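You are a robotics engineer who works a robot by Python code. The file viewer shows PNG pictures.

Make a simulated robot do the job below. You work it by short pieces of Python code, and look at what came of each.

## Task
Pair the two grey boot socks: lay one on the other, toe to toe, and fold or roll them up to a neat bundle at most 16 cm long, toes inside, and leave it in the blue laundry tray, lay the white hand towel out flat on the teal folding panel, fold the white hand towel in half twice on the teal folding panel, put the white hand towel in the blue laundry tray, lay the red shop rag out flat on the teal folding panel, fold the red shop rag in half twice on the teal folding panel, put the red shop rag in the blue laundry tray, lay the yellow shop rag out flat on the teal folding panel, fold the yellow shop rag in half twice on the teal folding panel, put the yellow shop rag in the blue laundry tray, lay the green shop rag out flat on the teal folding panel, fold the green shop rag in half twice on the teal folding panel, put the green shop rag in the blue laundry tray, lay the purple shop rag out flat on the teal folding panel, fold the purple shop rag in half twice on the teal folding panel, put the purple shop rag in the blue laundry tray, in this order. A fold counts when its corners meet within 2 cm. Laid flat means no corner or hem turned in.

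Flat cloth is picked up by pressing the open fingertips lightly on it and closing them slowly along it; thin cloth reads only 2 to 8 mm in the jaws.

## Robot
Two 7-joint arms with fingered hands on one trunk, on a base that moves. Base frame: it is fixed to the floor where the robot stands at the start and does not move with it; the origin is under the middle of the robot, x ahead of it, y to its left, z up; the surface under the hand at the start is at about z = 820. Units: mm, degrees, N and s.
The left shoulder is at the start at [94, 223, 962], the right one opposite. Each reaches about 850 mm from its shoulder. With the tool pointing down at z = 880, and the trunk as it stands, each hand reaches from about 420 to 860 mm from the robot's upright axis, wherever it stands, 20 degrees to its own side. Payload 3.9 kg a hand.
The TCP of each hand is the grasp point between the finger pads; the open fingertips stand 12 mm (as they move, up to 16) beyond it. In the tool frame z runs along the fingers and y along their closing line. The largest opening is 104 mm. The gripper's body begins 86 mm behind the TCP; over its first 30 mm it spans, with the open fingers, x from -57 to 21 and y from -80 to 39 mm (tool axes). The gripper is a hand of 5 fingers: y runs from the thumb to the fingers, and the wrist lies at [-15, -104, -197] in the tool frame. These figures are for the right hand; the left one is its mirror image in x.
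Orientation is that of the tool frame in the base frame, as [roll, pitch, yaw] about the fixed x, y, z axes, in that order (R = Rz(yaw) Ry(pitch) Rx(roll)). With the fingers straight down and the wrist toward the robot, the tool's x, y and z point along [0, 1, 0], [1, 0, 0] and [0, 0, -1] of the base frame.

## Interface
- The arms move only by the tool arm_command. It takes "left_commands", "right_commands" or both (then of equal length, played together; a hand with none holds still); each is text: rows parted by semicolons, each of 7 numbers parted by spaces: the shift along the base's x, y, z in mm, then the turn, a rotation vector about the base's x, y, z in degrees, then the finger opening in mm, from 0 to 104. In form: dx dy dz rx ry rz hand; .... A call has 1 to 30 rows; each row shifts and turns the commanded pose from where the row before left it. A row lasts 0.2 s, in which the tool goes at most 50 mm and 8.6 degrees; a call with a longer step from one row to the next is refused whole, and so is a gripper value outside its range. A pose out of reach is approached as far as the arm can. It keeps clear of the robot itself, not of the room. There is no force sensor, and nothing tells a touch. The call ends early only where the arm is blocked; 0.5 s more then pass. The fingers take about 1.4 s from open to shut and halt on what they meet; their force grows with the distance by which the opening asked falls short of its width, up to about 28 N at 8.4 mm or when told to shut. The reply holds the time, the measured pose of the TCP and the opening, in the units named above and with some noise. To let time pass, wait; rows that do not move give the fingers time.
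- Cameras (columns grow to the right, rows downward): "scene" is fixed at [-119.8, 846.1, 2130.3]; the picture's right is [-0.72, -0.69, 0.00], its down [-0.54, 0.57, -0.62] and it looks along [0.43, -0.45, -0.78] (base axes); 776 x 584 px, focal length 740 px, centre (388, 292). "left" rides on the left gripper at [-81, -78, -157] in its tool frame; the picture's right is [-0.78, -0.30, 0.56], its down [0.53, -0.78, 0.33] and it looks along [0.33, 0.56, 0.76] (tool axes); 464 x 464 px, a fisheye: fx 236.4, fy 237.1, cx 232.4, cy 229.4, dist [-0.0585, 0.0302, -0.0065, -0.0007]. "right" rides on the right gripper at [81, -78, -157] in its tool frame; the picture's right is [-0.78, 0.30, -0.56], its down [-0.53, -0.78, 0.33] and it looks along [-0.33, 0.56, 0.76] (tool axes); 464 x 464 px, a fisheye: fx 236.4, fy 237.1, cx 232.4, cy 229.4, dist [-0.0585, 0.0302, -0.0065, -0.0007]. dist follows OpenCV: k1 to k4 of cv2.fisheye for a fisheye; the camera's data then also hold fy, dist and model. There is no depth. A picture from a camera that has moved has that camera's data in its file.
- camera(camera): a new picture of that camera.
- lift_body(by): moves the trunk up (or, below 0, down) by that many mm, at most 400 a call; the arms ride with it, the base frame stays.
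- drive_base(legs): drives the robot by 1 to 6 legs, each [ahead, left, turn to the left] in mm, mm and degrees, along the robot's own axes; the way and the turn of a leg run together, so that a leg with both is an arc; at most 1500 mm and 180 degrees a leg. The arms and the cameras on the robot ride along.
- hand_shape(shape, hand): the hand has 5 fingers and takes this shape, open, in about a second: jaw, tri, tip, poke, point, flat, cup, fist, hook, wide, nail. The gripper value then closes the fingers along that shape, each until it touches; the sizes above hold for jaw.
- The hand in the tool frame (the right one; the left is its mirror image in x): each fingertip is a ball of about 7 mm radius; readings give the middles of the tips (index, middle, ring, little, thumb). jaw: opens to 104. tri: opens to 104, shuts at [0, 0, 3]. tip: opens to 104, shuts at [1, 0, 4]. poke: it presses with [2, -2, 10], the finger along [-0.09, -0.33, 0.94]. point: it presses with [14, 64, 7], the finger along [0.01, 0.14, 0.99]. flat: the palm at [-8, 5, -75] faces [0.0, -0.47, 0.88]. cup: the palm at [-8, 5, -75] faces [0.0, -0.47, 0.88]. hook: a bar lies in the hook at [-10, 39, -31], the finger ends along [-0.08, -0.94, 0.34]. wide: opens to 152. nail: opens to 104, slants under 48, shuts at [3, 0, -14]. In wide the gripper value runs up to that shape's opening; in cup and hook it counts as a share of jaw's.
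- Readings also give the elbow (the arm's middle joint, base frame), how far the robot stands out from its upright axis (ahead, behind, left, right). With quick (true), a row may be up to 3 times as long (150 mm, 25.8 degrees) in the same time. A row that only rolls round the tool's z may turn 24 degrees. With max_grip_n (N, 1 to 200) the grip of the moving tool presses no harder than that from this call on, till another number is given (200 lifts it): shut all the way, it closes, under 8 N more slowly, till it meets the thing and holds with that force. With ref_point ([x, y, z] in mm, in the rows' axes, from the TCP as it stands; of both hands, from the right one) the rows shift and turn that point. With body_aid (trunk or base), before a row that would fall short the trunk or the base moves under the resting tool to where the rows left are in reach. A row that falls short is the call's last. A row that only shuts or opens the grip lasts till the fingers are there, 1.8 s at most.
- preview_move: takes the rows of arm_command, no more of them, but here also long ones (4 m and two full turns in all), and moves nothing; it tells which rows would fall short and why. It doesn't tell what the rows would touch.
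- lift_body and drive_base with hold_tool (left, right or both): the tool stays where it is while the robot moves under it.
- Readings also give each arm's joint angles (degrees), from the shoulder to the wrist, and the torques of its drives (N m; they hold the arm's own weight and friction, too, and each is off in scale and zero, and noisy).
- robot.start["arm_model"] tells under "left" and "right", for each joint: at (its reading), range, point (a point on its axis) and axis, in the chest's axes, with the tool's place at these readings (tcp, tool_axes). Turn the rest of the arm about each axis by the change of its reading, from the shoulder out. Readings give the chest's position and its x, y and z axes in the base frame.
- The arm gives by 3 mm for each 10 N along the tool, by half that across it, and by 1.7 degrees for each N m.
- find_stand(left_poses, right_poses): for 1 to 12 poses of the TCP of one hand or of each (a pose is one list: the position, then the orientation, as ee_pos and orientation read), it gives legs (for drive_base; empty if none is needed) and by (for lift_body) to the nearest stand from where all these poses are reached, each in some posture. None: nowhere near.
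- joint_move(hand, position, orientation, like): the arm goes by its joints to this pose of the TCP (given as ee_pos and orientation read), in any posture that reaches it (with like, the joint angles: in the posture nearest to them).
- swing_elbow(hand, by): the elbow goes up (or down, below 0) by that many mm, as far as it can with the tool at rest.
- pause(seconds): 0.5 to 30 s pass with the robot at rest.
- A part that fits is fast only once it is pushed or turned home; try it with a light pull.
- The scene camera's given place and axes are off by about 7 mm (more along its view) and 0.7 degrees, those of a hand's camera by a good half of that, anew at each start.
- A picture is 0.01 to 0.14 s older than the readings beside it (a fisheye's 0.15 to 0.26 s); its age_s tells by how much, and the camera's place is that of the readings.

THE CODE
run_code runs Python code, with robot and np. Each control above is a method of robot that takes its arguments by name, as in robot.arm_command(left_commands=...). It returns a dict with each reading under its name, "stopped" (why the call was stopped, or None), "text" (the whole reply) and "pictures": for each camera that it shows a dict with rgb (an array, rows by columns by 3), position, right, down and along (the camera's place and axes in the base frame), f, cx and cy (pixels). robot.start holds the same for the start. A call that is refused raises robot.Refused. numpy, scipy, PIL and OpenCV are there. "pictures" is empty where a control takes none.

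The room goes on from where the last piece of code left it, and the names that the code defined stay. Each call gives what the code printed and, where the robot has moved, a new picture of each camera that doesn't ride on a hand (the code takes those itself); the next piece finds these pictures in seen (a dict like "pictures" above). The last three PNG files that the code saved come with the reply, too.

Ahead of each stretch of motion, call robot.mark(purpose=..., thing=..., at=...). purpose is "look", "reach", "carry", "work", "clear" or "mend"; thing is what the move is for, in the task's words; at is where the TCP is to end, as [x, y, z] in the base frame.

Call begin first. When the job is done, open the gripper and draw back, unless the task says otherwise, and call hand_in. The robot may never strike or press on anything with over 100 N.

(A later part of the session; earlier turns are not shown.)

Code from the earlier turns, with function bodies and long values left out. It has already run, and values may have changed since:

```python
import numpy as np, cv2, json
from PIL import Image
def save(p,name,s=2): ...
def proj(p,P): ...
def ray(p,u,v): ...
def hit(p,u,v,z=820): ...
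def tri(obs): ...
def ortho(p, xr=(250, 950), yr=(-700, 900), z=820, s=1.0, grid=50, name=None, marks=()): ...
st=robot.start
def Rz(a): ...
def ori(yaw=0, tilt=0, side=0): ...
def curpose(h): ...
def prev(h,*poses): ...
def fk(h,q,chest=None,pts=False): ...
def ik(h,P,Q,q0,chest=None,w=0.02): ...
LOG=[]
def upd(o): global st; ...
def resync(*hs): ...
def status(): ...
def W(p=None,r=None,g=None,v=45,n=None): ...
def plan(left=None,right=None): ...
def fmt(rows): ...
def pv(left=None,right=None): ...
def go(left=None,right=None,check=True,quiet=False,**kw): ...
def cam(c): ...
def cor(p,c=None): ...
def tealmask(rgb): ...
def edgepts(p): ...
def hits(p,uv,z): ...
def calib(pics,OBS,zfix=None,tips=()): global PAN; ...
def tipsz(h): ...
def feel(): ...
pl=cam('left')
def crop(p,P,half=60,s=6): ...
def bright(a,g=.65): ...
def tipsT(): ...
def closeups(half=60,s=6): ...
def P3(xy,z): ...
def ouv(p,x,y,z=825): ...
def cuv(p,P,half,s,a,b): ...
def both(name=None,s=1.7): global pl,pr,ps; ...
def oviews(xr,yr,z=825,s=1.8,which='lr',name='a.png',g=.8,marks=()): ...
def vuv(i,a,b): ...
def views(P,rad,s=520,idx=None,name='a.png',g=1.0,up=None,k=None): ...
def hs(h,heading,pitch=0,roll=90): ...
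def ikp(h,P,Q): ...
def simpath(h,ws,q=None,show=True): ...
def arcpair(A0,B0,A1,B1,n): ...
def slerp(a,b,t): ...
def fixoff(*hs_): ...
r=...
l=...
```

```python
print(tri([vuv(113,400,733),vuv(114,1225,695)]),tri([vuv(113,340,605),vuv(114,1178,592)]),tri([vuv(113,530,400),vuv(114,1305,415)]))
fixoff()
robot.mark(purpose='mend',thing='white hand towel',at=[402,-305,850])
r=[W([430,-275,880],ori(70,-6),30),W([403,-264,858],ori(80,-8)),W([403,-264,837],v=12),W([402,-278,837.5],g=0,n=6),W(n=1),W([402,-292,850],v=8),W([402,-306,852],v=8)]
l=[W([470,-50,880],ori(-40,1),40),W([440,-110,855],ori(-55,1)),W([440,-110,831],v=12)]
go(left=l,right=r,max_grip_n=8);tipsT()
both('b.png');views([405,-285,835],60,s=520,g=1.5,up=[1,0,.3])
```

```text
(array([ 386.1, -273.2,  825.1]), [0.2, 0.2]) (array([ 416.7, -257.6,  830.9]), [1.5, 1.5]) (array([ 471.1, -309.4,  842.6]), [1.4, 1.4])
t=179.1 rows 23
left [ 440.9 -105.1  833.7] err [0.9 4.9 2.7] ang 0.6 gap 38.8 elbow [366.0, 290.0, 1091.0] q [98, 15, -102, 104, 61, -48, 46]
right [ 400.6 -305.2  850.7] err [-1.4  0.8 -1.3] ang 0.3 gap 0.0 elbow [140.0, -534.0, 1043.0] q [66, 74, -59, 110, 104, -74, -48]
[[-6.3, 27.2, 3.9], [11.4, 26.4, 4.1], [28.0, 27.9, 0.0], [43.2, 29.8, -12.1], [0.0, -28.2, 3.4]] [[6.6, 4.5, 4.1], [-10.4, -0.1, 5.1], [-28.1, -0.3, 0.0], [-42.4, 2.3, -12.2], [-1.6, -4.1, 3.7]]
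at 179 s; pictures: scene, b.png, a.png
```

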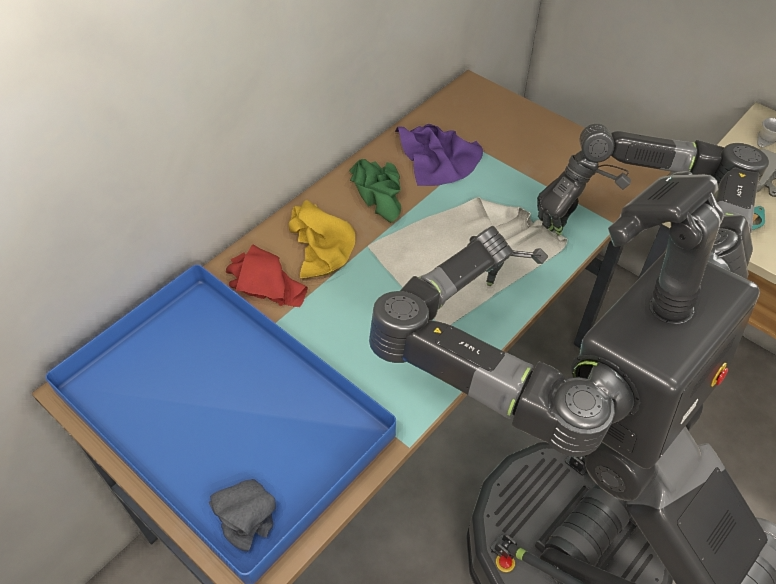

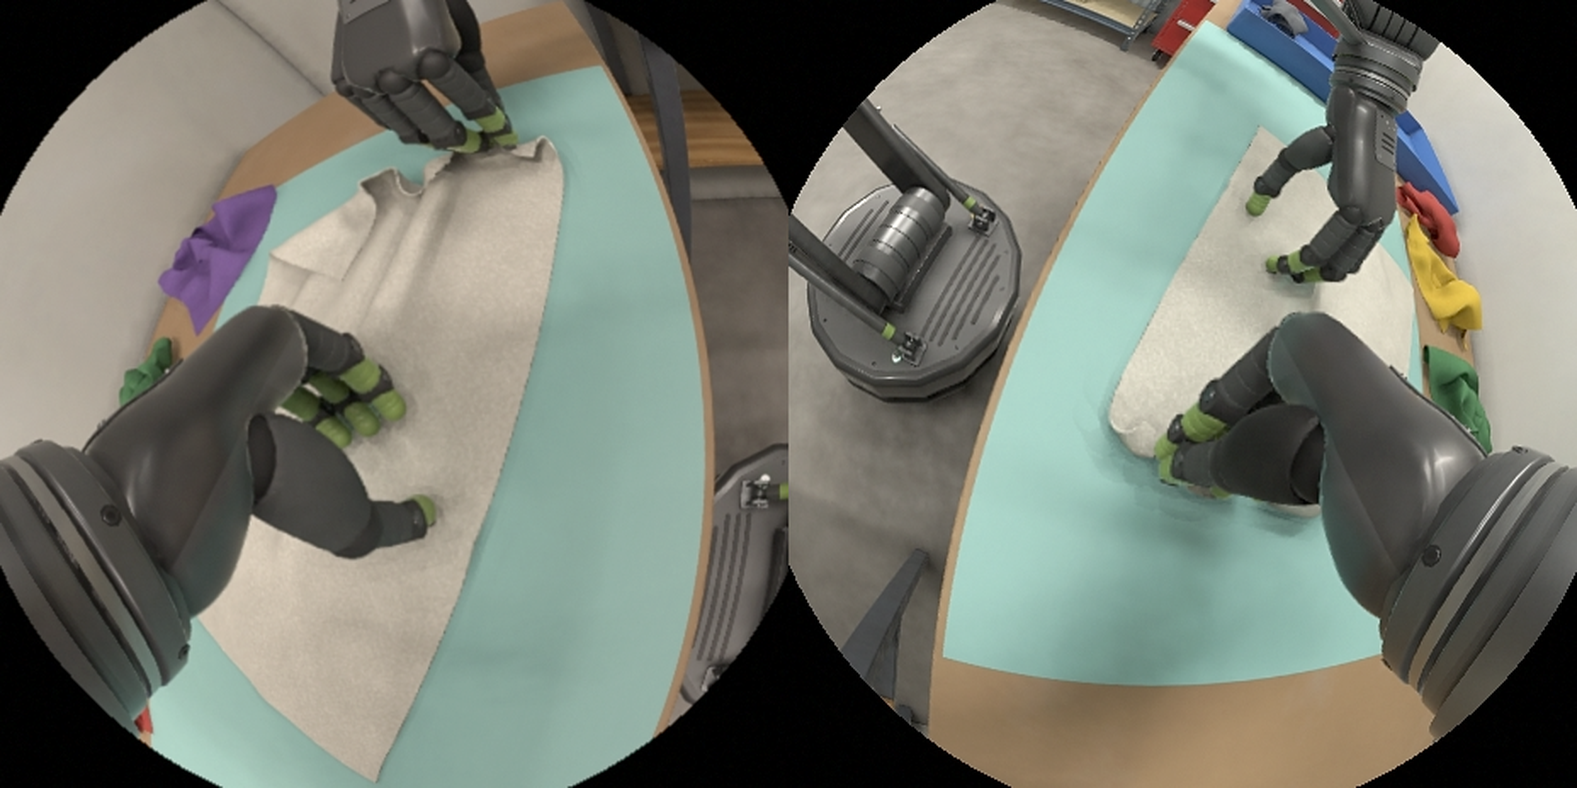

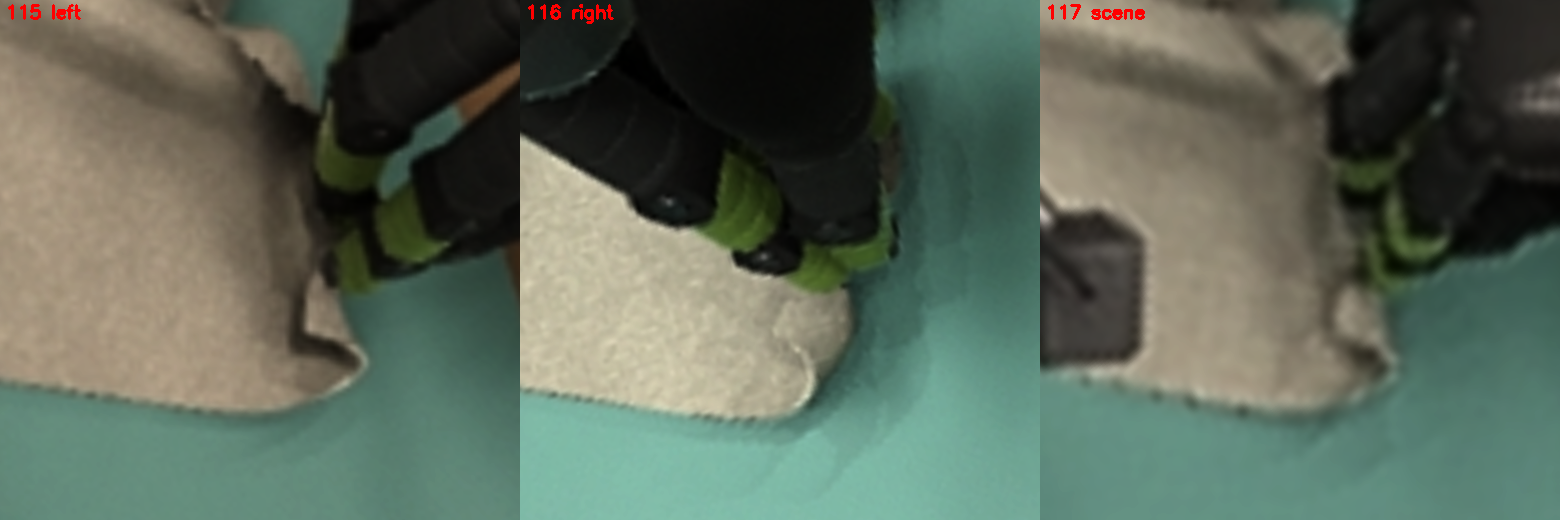

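```python
d=np.array([np.cos(np.radians(-51)),np.sin(np.radians(-51))]);c=np.array([418,83.])+d*29
robot.mark(purpose='mend',thing='white hand towel',at=P3(c,832))
go(left=[W([445,-90,870]),W(P3(c+[0,-4],862),ori(-51,1.5),56)],right=[W(g=30,n=2),W([420,-330,930],hs('right',100,60),46)])
fixoff('left');both();oviews((370,520),(0,150),s=4,which='ls',z=822,g=1.2,name='b.png')
go(left=[W(P3(c,845)),W(P3(c,831.5),v=8),W(g=0,n=7),W(n=2)],max_grip_n=9);feel();tipsT();both();A=[crop(pl,st['left_ee_pos'],70,5)]
go(left=[W(P3(c+d*10,880),v=17)]);both();A.append(crop(pl,st['left_ee_pos'],70,5));tipsT()
Image.fromarray(np.hstack(A)).save('a.png')
```

```text
t=182.2 rows 12
left [436.9  57.7 860.1] err [ 0.6  1.2 -1.9] ang 0.3 gap 55.1 elbow [291.0, 440.0, 1105.0] q [102, 45, -103, 121, 67, -46, 36]
right [ 420.6 -330.5  929.6] err [ 0.6 -0.5 -0.4] ang 0.2 gap 45.2 elbow [47.0, -550.0, 1104.0] q [61, 94, -55, 115, 113, -46, 13]
t=187.0 rows 12
left [436.3  61.6 831.9] err [0.  1.1 0.4] ang 0.4 gap 8.1 elbow [287.0, 442.0, 1096.0] q [99, 45, -105, 121, 62, -44, 37]
right [ 420.  -331.   930.9] err [ 0.  -1.   0.9] ang 0.2 gap 45.2 elbow [48.0, -549.0, 1106.0] q [61, 94, -55, 115, 114, -46, 13]
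left cmdz 831.5 z 831.9 tips [822.5 821.8 825.4 837.6 823.9] gap 8.1 tq [12.19, 0.25, 5.65, 0.79, -0.41, 0.46, -0.03]
right cmdz 930.0 z 930.9 tips [924.  915.2 909.9 912.8 921.1] gap 45.2 tq [5.5, 7.78, 7.87, -0.2, 0.31, 0.67, -0.07]
[[-6.1, 9.2, 2.7], [10.8, 10.1, 3.4], [27.8, 7.4, -0.4], [43.8, 8.6, -12.6], [-0.2, -4.7, 0.9]] [[6.7, 29.9, 3.8], [-10.9, 29.6, 3.7], [-28.6, 30.0, -0.5], [-42.6, 31.6, -11.9], [-0.7, -31.1, 2.8]]
t=188.2 rows 3
left [440.6  53.3 879.5] err [-1.9  0.6 -0.5] ang 0.5 gap 7.3 elbow [293.0, 434.0, 1120.0] q [104, 44, -102, 121, 70, -47, 35]
right [ 420.2 -331.   930.8] err [ 0.2 -1.   0.8] ang 0.1 gap 45.2 elbow [48.0, -549.0, 1106.0] q [61, 94, -55, 115, 114, -46, 13]
[[-6.1, 9.2, 2.7], [11.3, 8.7, 1.4], [27.8, 7.4, -0.4], [43.8, 8.6, -12.6], [-0.9, -3.2, 1.1]] [[6.7, 29.9, 3.8], [-10.9, 29.6, 3.7], [-28.6, 30.0, -0.5], [-42.6, 31.6, -11.9], [-0.7, -31.1, 2.8]]
at 189 s; pictures: scene, b.png, a.png
```

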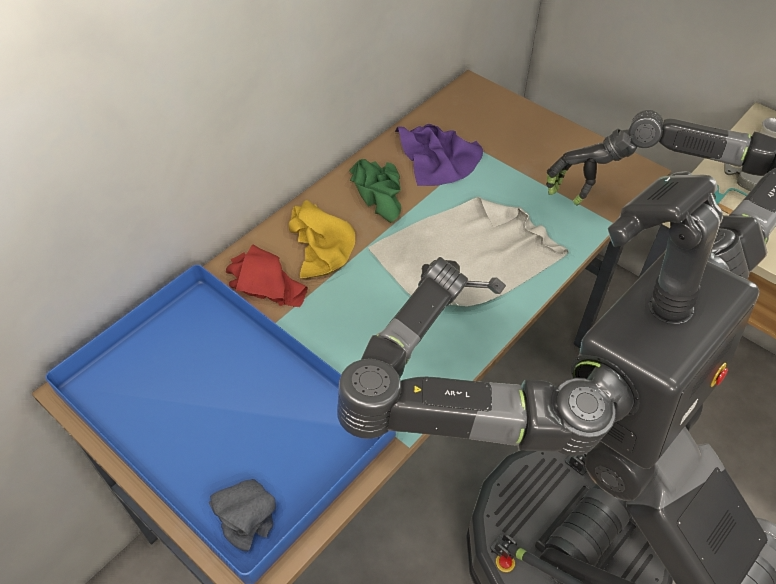

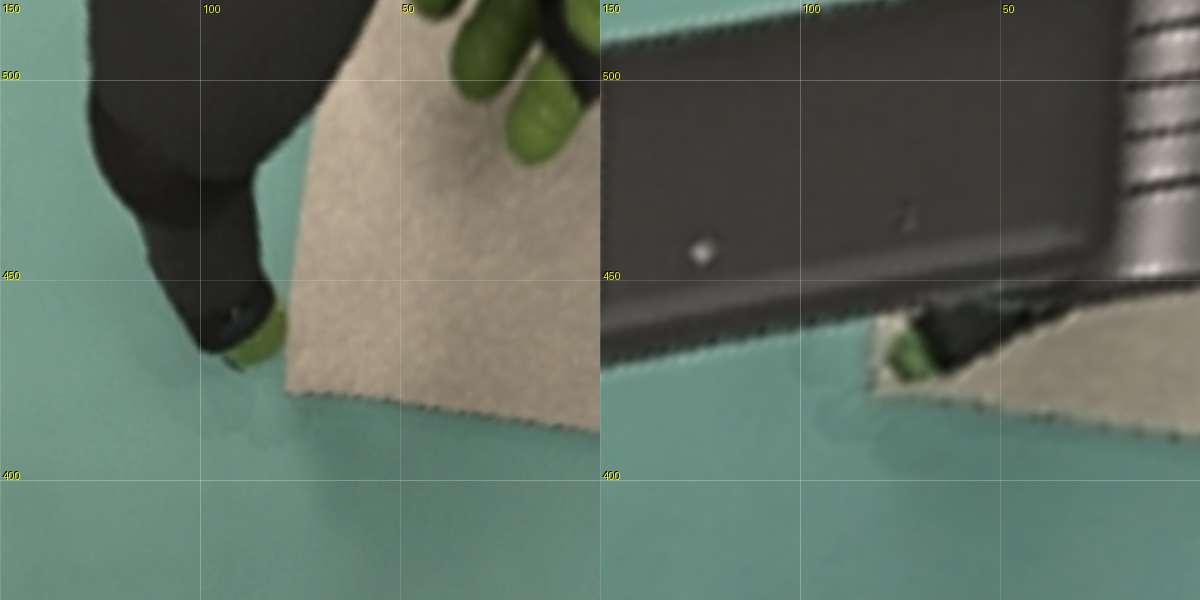

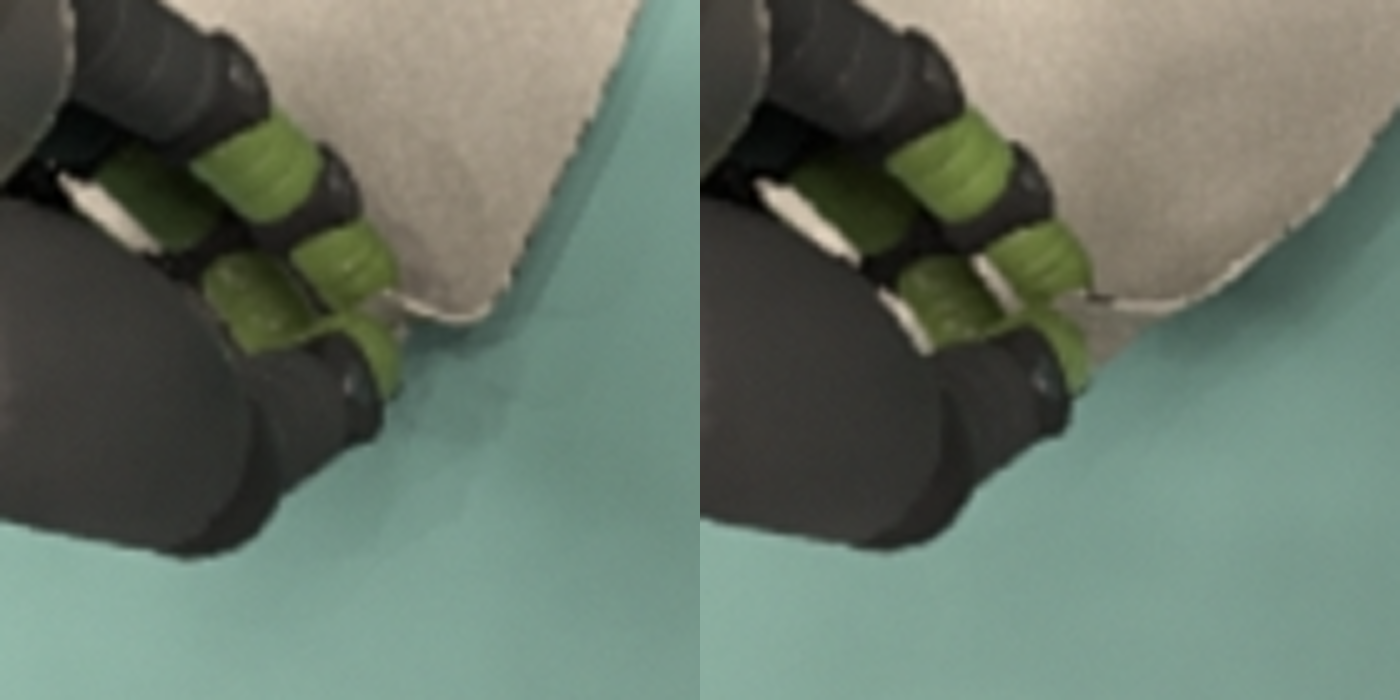

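```python
l=[W([500,0,1020],ori(-40,15),v=35),W([570,30,1200],ori(-20,30),v=40),W([610,90,1345],ori(-5,40),v=35)]
r=[W([450,-330,980]),W([500,-280,1010],hs('right',85,42)),W([540,-150,1010],hs('right',78,35))]
simpath('left',l);simpath('right',r)
go(left=l,right=r);upd(robot.pause(seconds=1.0));both('b.png');views([610,70,1000],190,s=780,g=1.3)
```

```text
left maxerr 0 min elbow z 1129 min wrist z 1097 q [135, 27, -83, 80, 60, -70, 54] elbow [276.0, 353.0, 1279.0] wrist [405.0, 123.0, 1429.0]
right maxerr 0 min elbow z 1025 min wrist z 1111 q [71, 61, -54, 116, 67, -46, 87] elbow [200.0, -504.0, 1025.0] wrist [402.0, -295.0, 1111.0]
t=195.7 rows 15
left [ 609.5   90.8 1342.5] err [-0.5  0.8 -2.5] ang 0.1 gap 7.3 elbow [272.0, 362.0, 1284.0] q [137, 28, -86, 82, 62, -69, 56]
right [ 540.9 -150.2 1012.1] err [ 0.9 -0.2  2.1] ang 0.1 gap 45.4 elbow [198.0, -510.0, 1036.0] q [75, 63, -58, 117, 67, -45, 88]
at 197 s; pictures: scene, b.png, a.png
```

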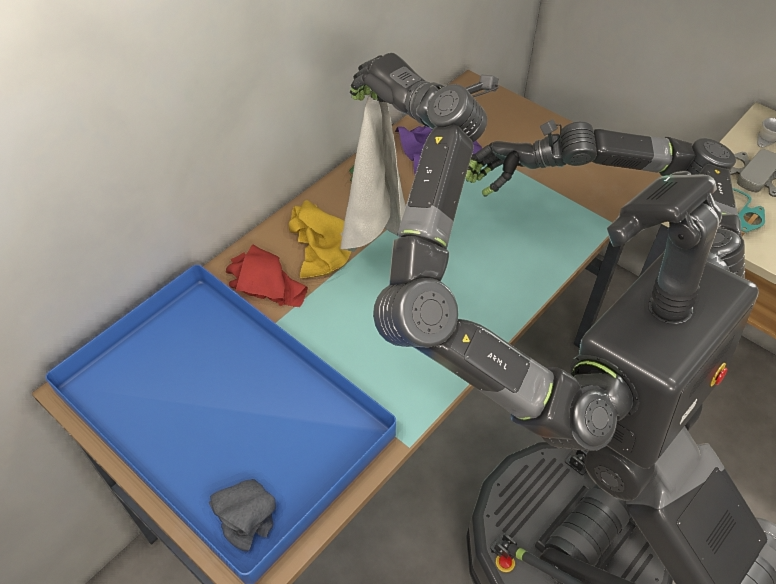

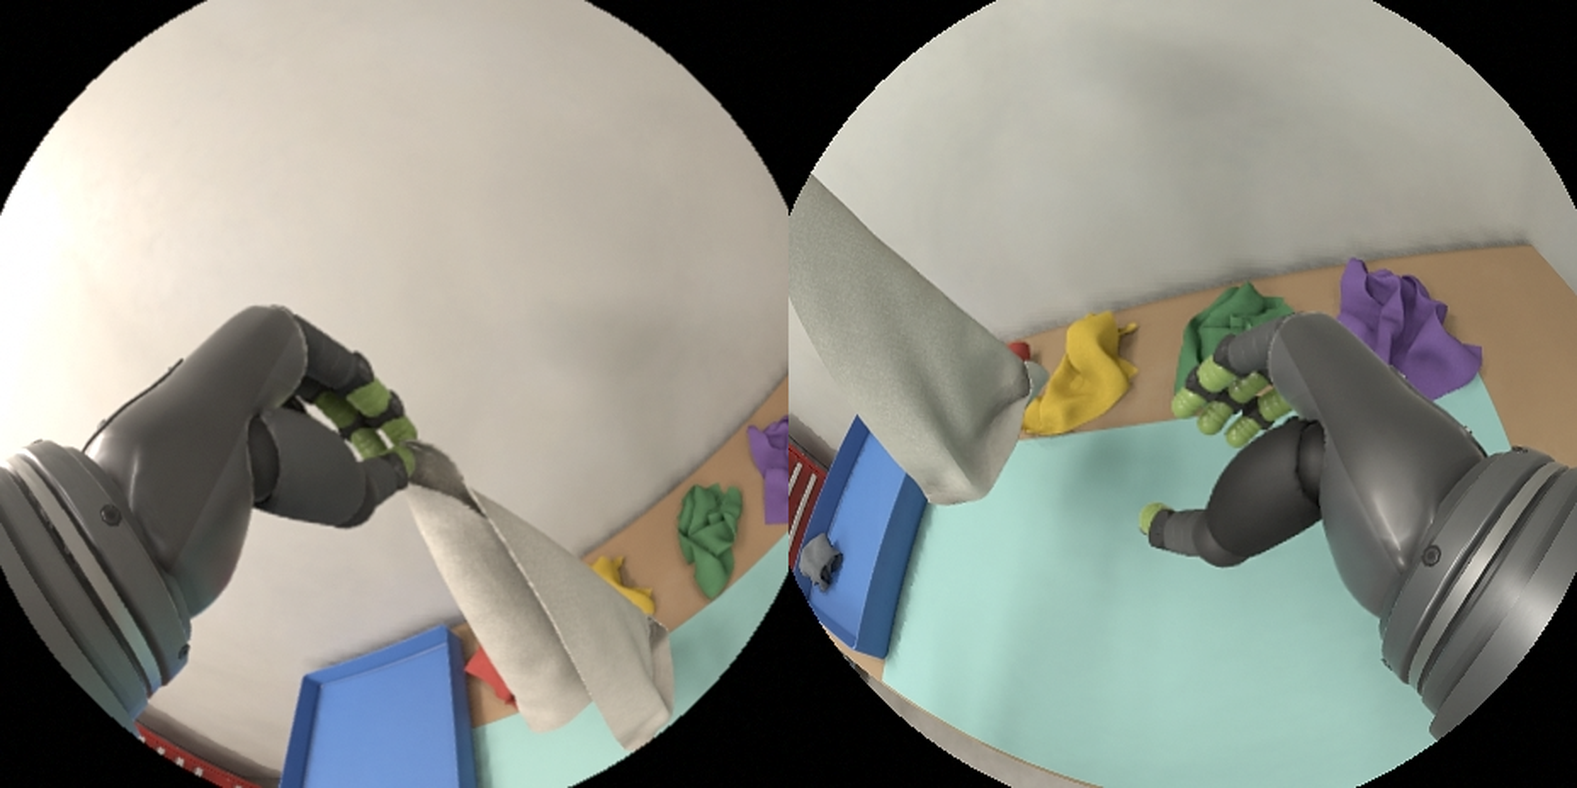

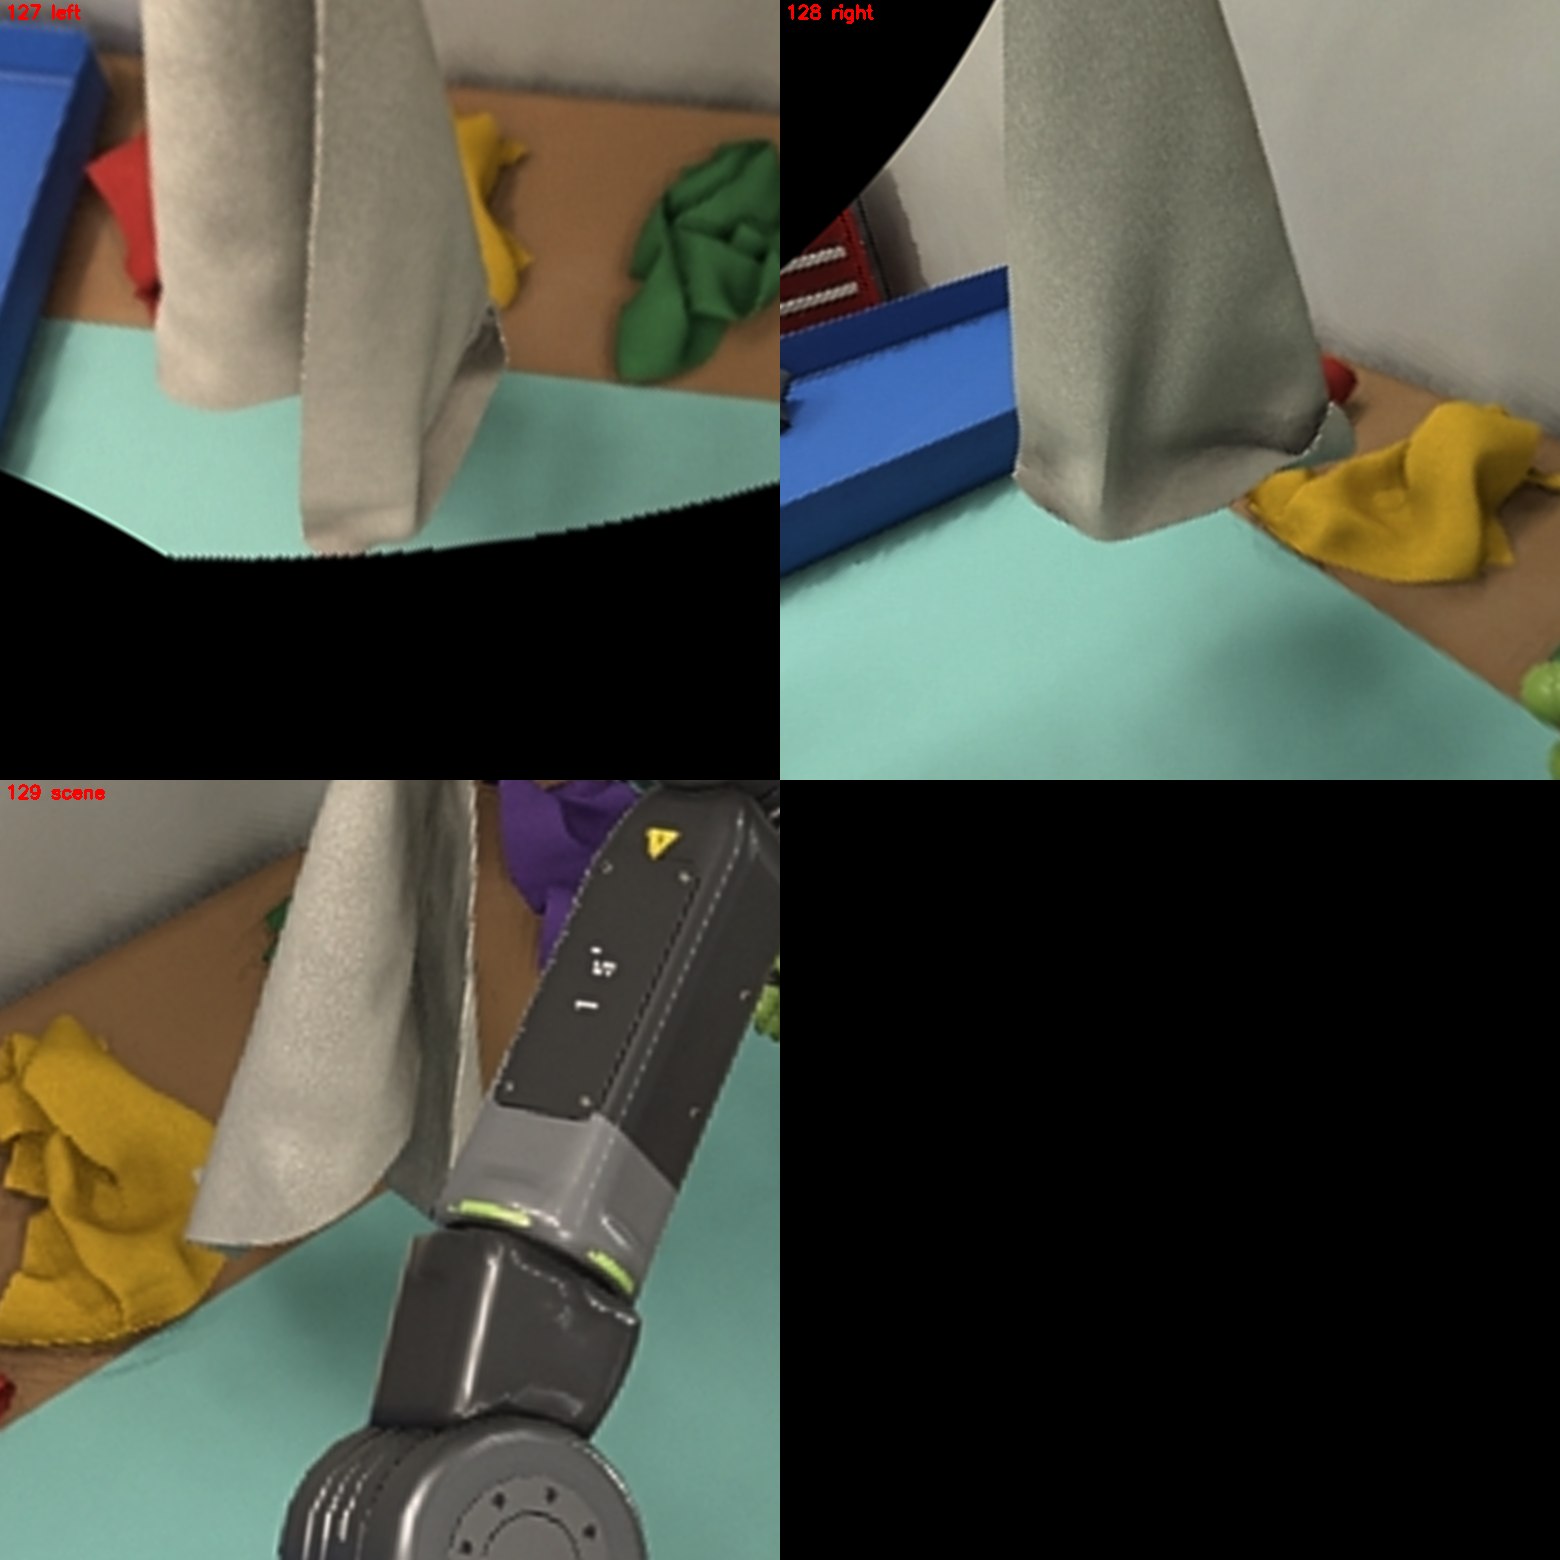

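```python
l=[W([610,100,1350],hs('left',-26,24))]
simpath('left',l)
go(left=l);upd(robot.pause(seconds=1.5));both('b.png');views([600,70,980],150,s=780,g=1.3)
```

```text
left maxerr 0 min elbow z 1268 min wrist z 1414 q [131, 23, -77, 82, 51, -94, 137] elbow [295.0, 331.0, 1268.0] wrist [397.0, 88.0, 1417.0]
t=203.7 rows 10
left [ 609.   100.8 1348.3] err [-1.   0.8 -1.7] ang 0.4 gap 7.2 elbow [295.0, 336.0, 1272.0] q [132, 24, -78, 84, 51, -94, 138]
right [ 540.9 -150.3 1012. ] err [ 0.9 -0.3  2. ] ang 0.1 gap 45.4 elbow [198.0, -510.0, 1036.0] q [75, 63, -58, 117, 67, -45, 88]
at 206 s; pictures: scene, b.png, a.png
```

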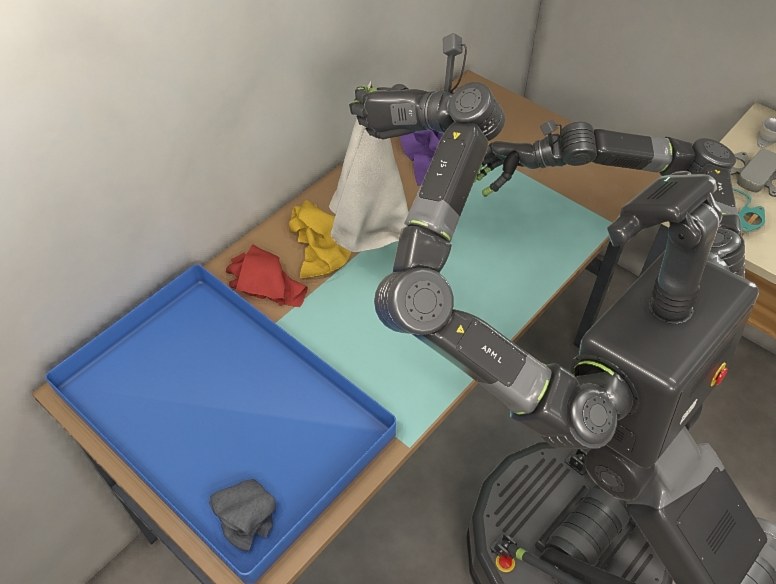

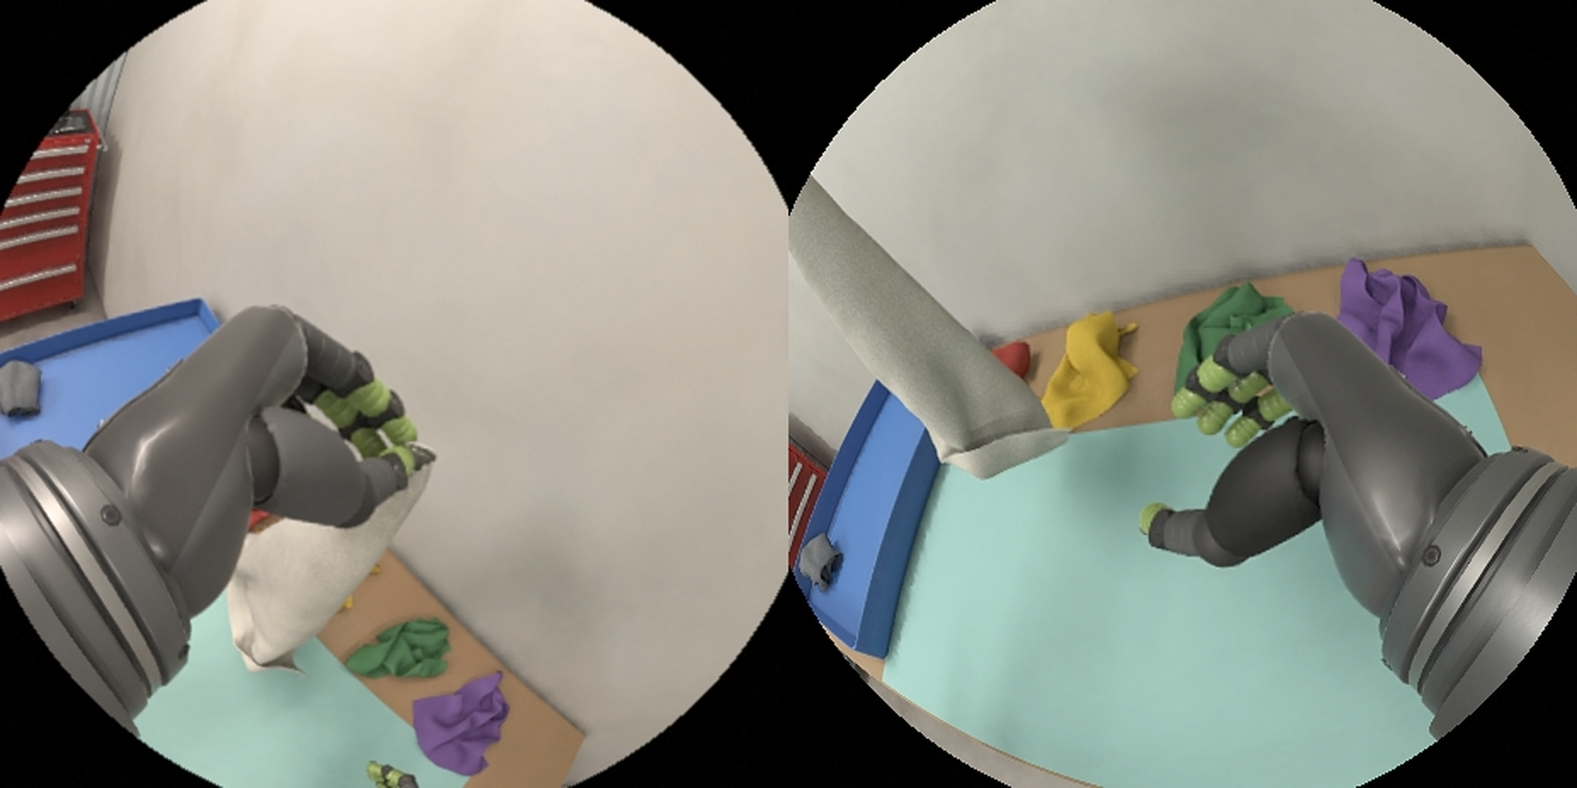

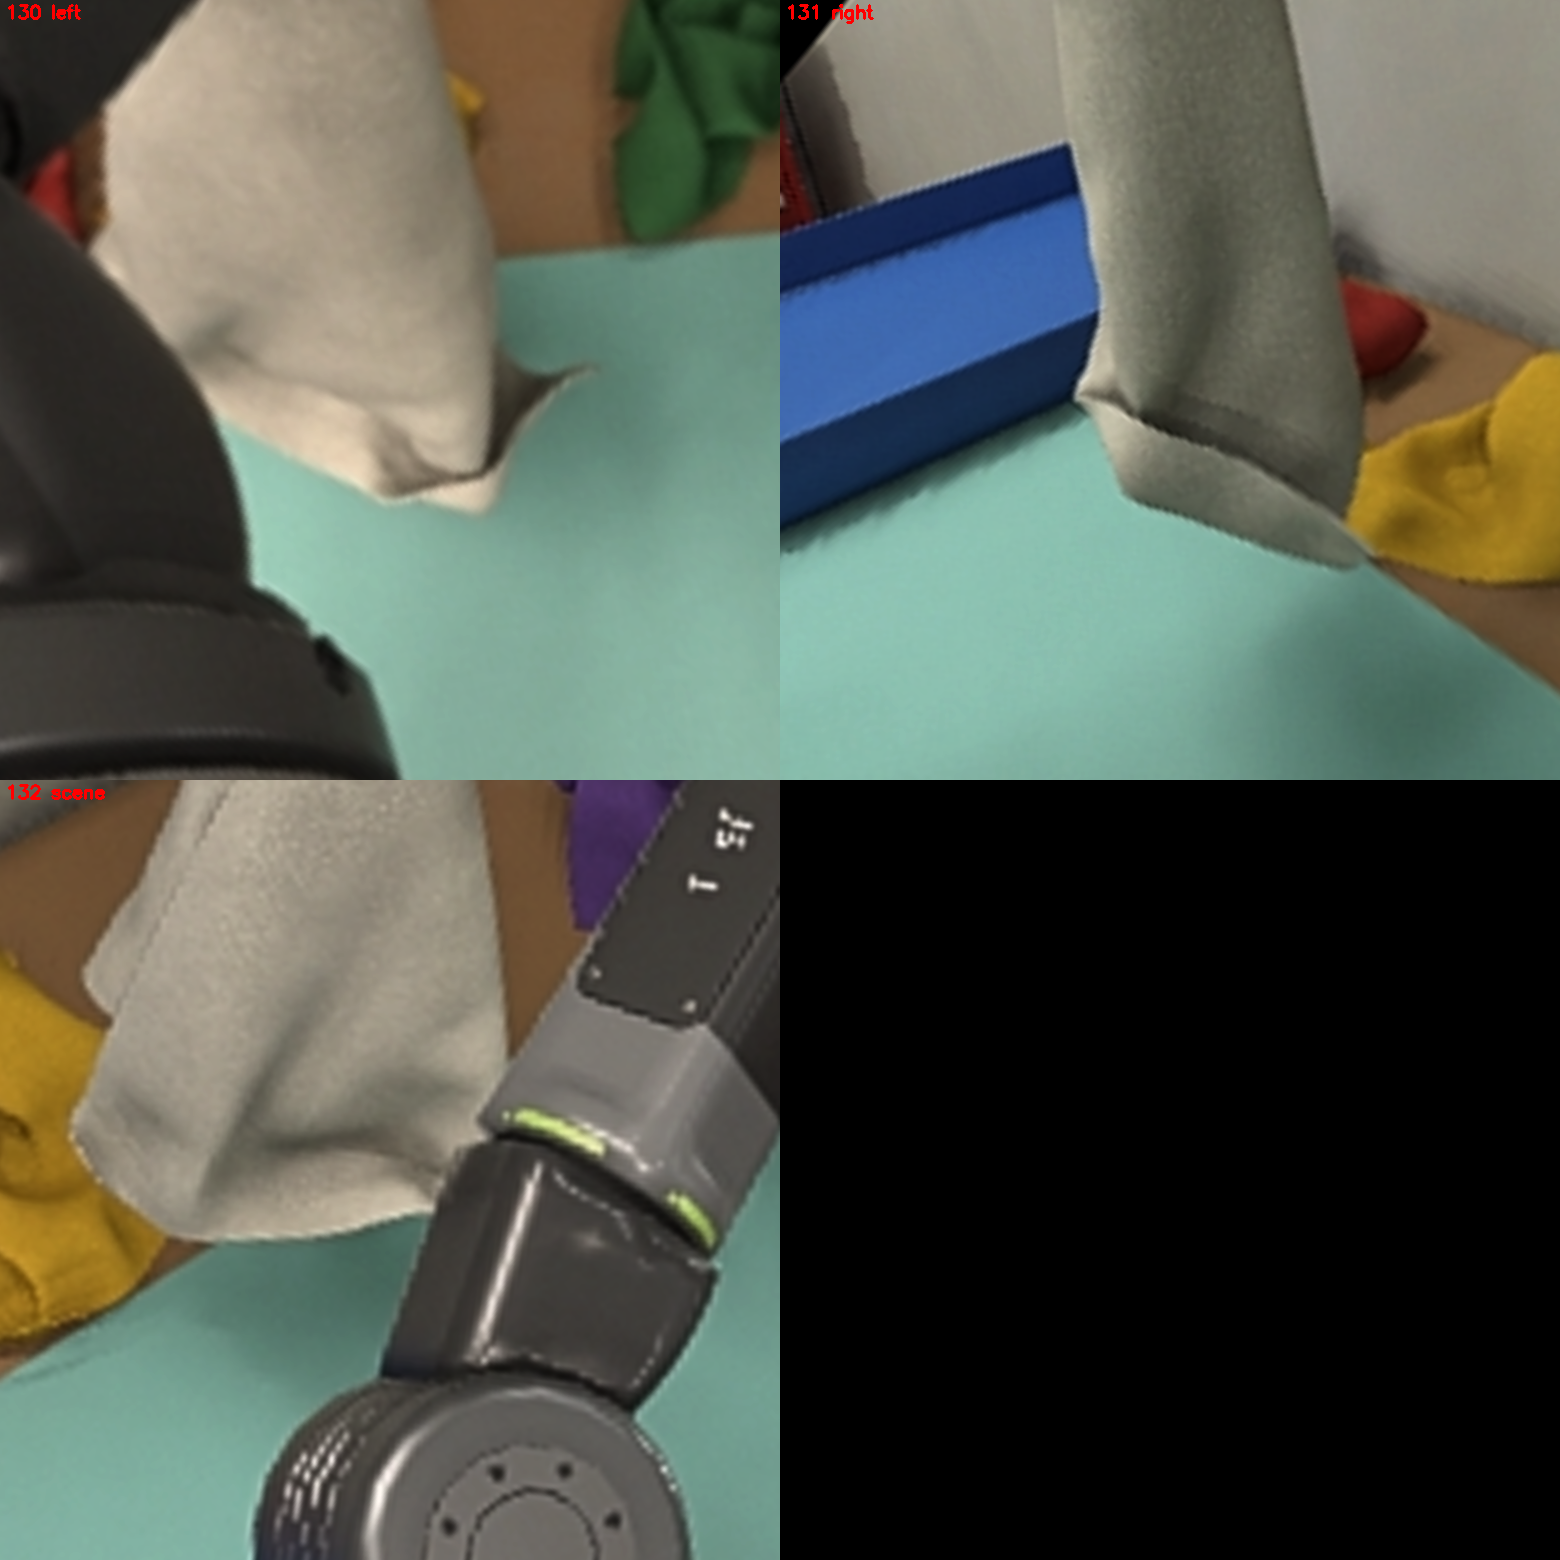

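```python
for P,Q in [([620,60,1345],ori(30,35)),([620,90,1345],ori(40,40)),([620,60,1345],ori(25,40,15)),([620,120,1345],ori(50,45))]:
    simpath('left',[W(P,Q)]);print(pv(left=[W(P,Q)]))
for P,hd in [([555,30,965],45),([555,50,965],55)]:
    simpath('right',[W(P,hs('right',hd,32))]);print(pv(right=[W(P,hs('right',hd,32))]))
```

```text
left maxerr 0 min elbow z 1278 min wrist z 1425 q [140, -1, -94, 49, 56, -95, 67] elbow [280.0, 194.0, 1315.0] wrist [440.0, -26.0, 1447.0]
every row is in reach
left maxerr 0 min elbow z 1280 min wrist z 1425 q [140, -2, -99, 50, 52, -99, 71] elbow [281.0, 190.0, 1313.0] wrist [452.0, -31.0, 1429.0]
every row is in reach
left maxerr 0 min elbow z 1279 min wrist z 1424 q [141, -7, -100, 44, 53, -96, 59] elbow [278.0, 161.0, 1310.0] wrist [450.0, -60.0, 1427.0]
every row is in reach
left maxerr 0 min elbow z 1280 min wrist z 1411 q [140, -4, -105, 47, 47, -104, 74] elbow [284.0, 181.0, 1308.0] wrist [471.0, -34.0, 1411.0]
every row is in reach
right maxerr 0 min elbow z 955 min wrist z 1057 q [71, 17, -69, 114, 6, -95, 139] elbow [332.0, -304.0, 955.0] wrist [357.0, -20.0, 1057.0]
every row is in reach
right maxerr 0 min elbow z 955 min wrist z 1057 q [70, 19, -68, 113, 11, -84, 133] elbow [328.0, -316.0, 955.0] wrist [369.0, -34.0, 1057.0]
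every row is in reach
at 207 s; pictures: scene
```

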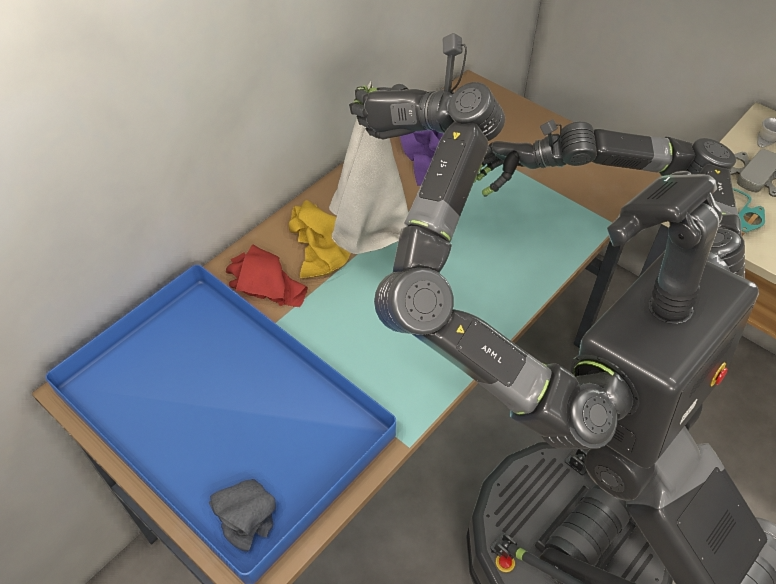

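```python
go(left=[W([620,110,1360],ori(45,42,10))]);upd(robot.pause(seconds=1.5));both('b.png');views([590,70,990],150,s=780,g=1.3)
```

```text
t=209.5 rows 10
left [ 619.4  111.8 1359.3] err [-0.6  1.8 -0.7] ang 0.4 gap 7.2 elbow [283.0, 129.0, 1297.0] q [139, -12, -104, 29, 47, -102, 59]
right [ 541.  -150.6 1012. ] err [ 1.  -0.6  2. ] ang 0.1 gap 45.4 elbow [201.0, -504.0, 1041.0] q [75, 63, -58, 117, 67, -45, 88]
at 212 s; pictures: scene, b.png, a.png
```

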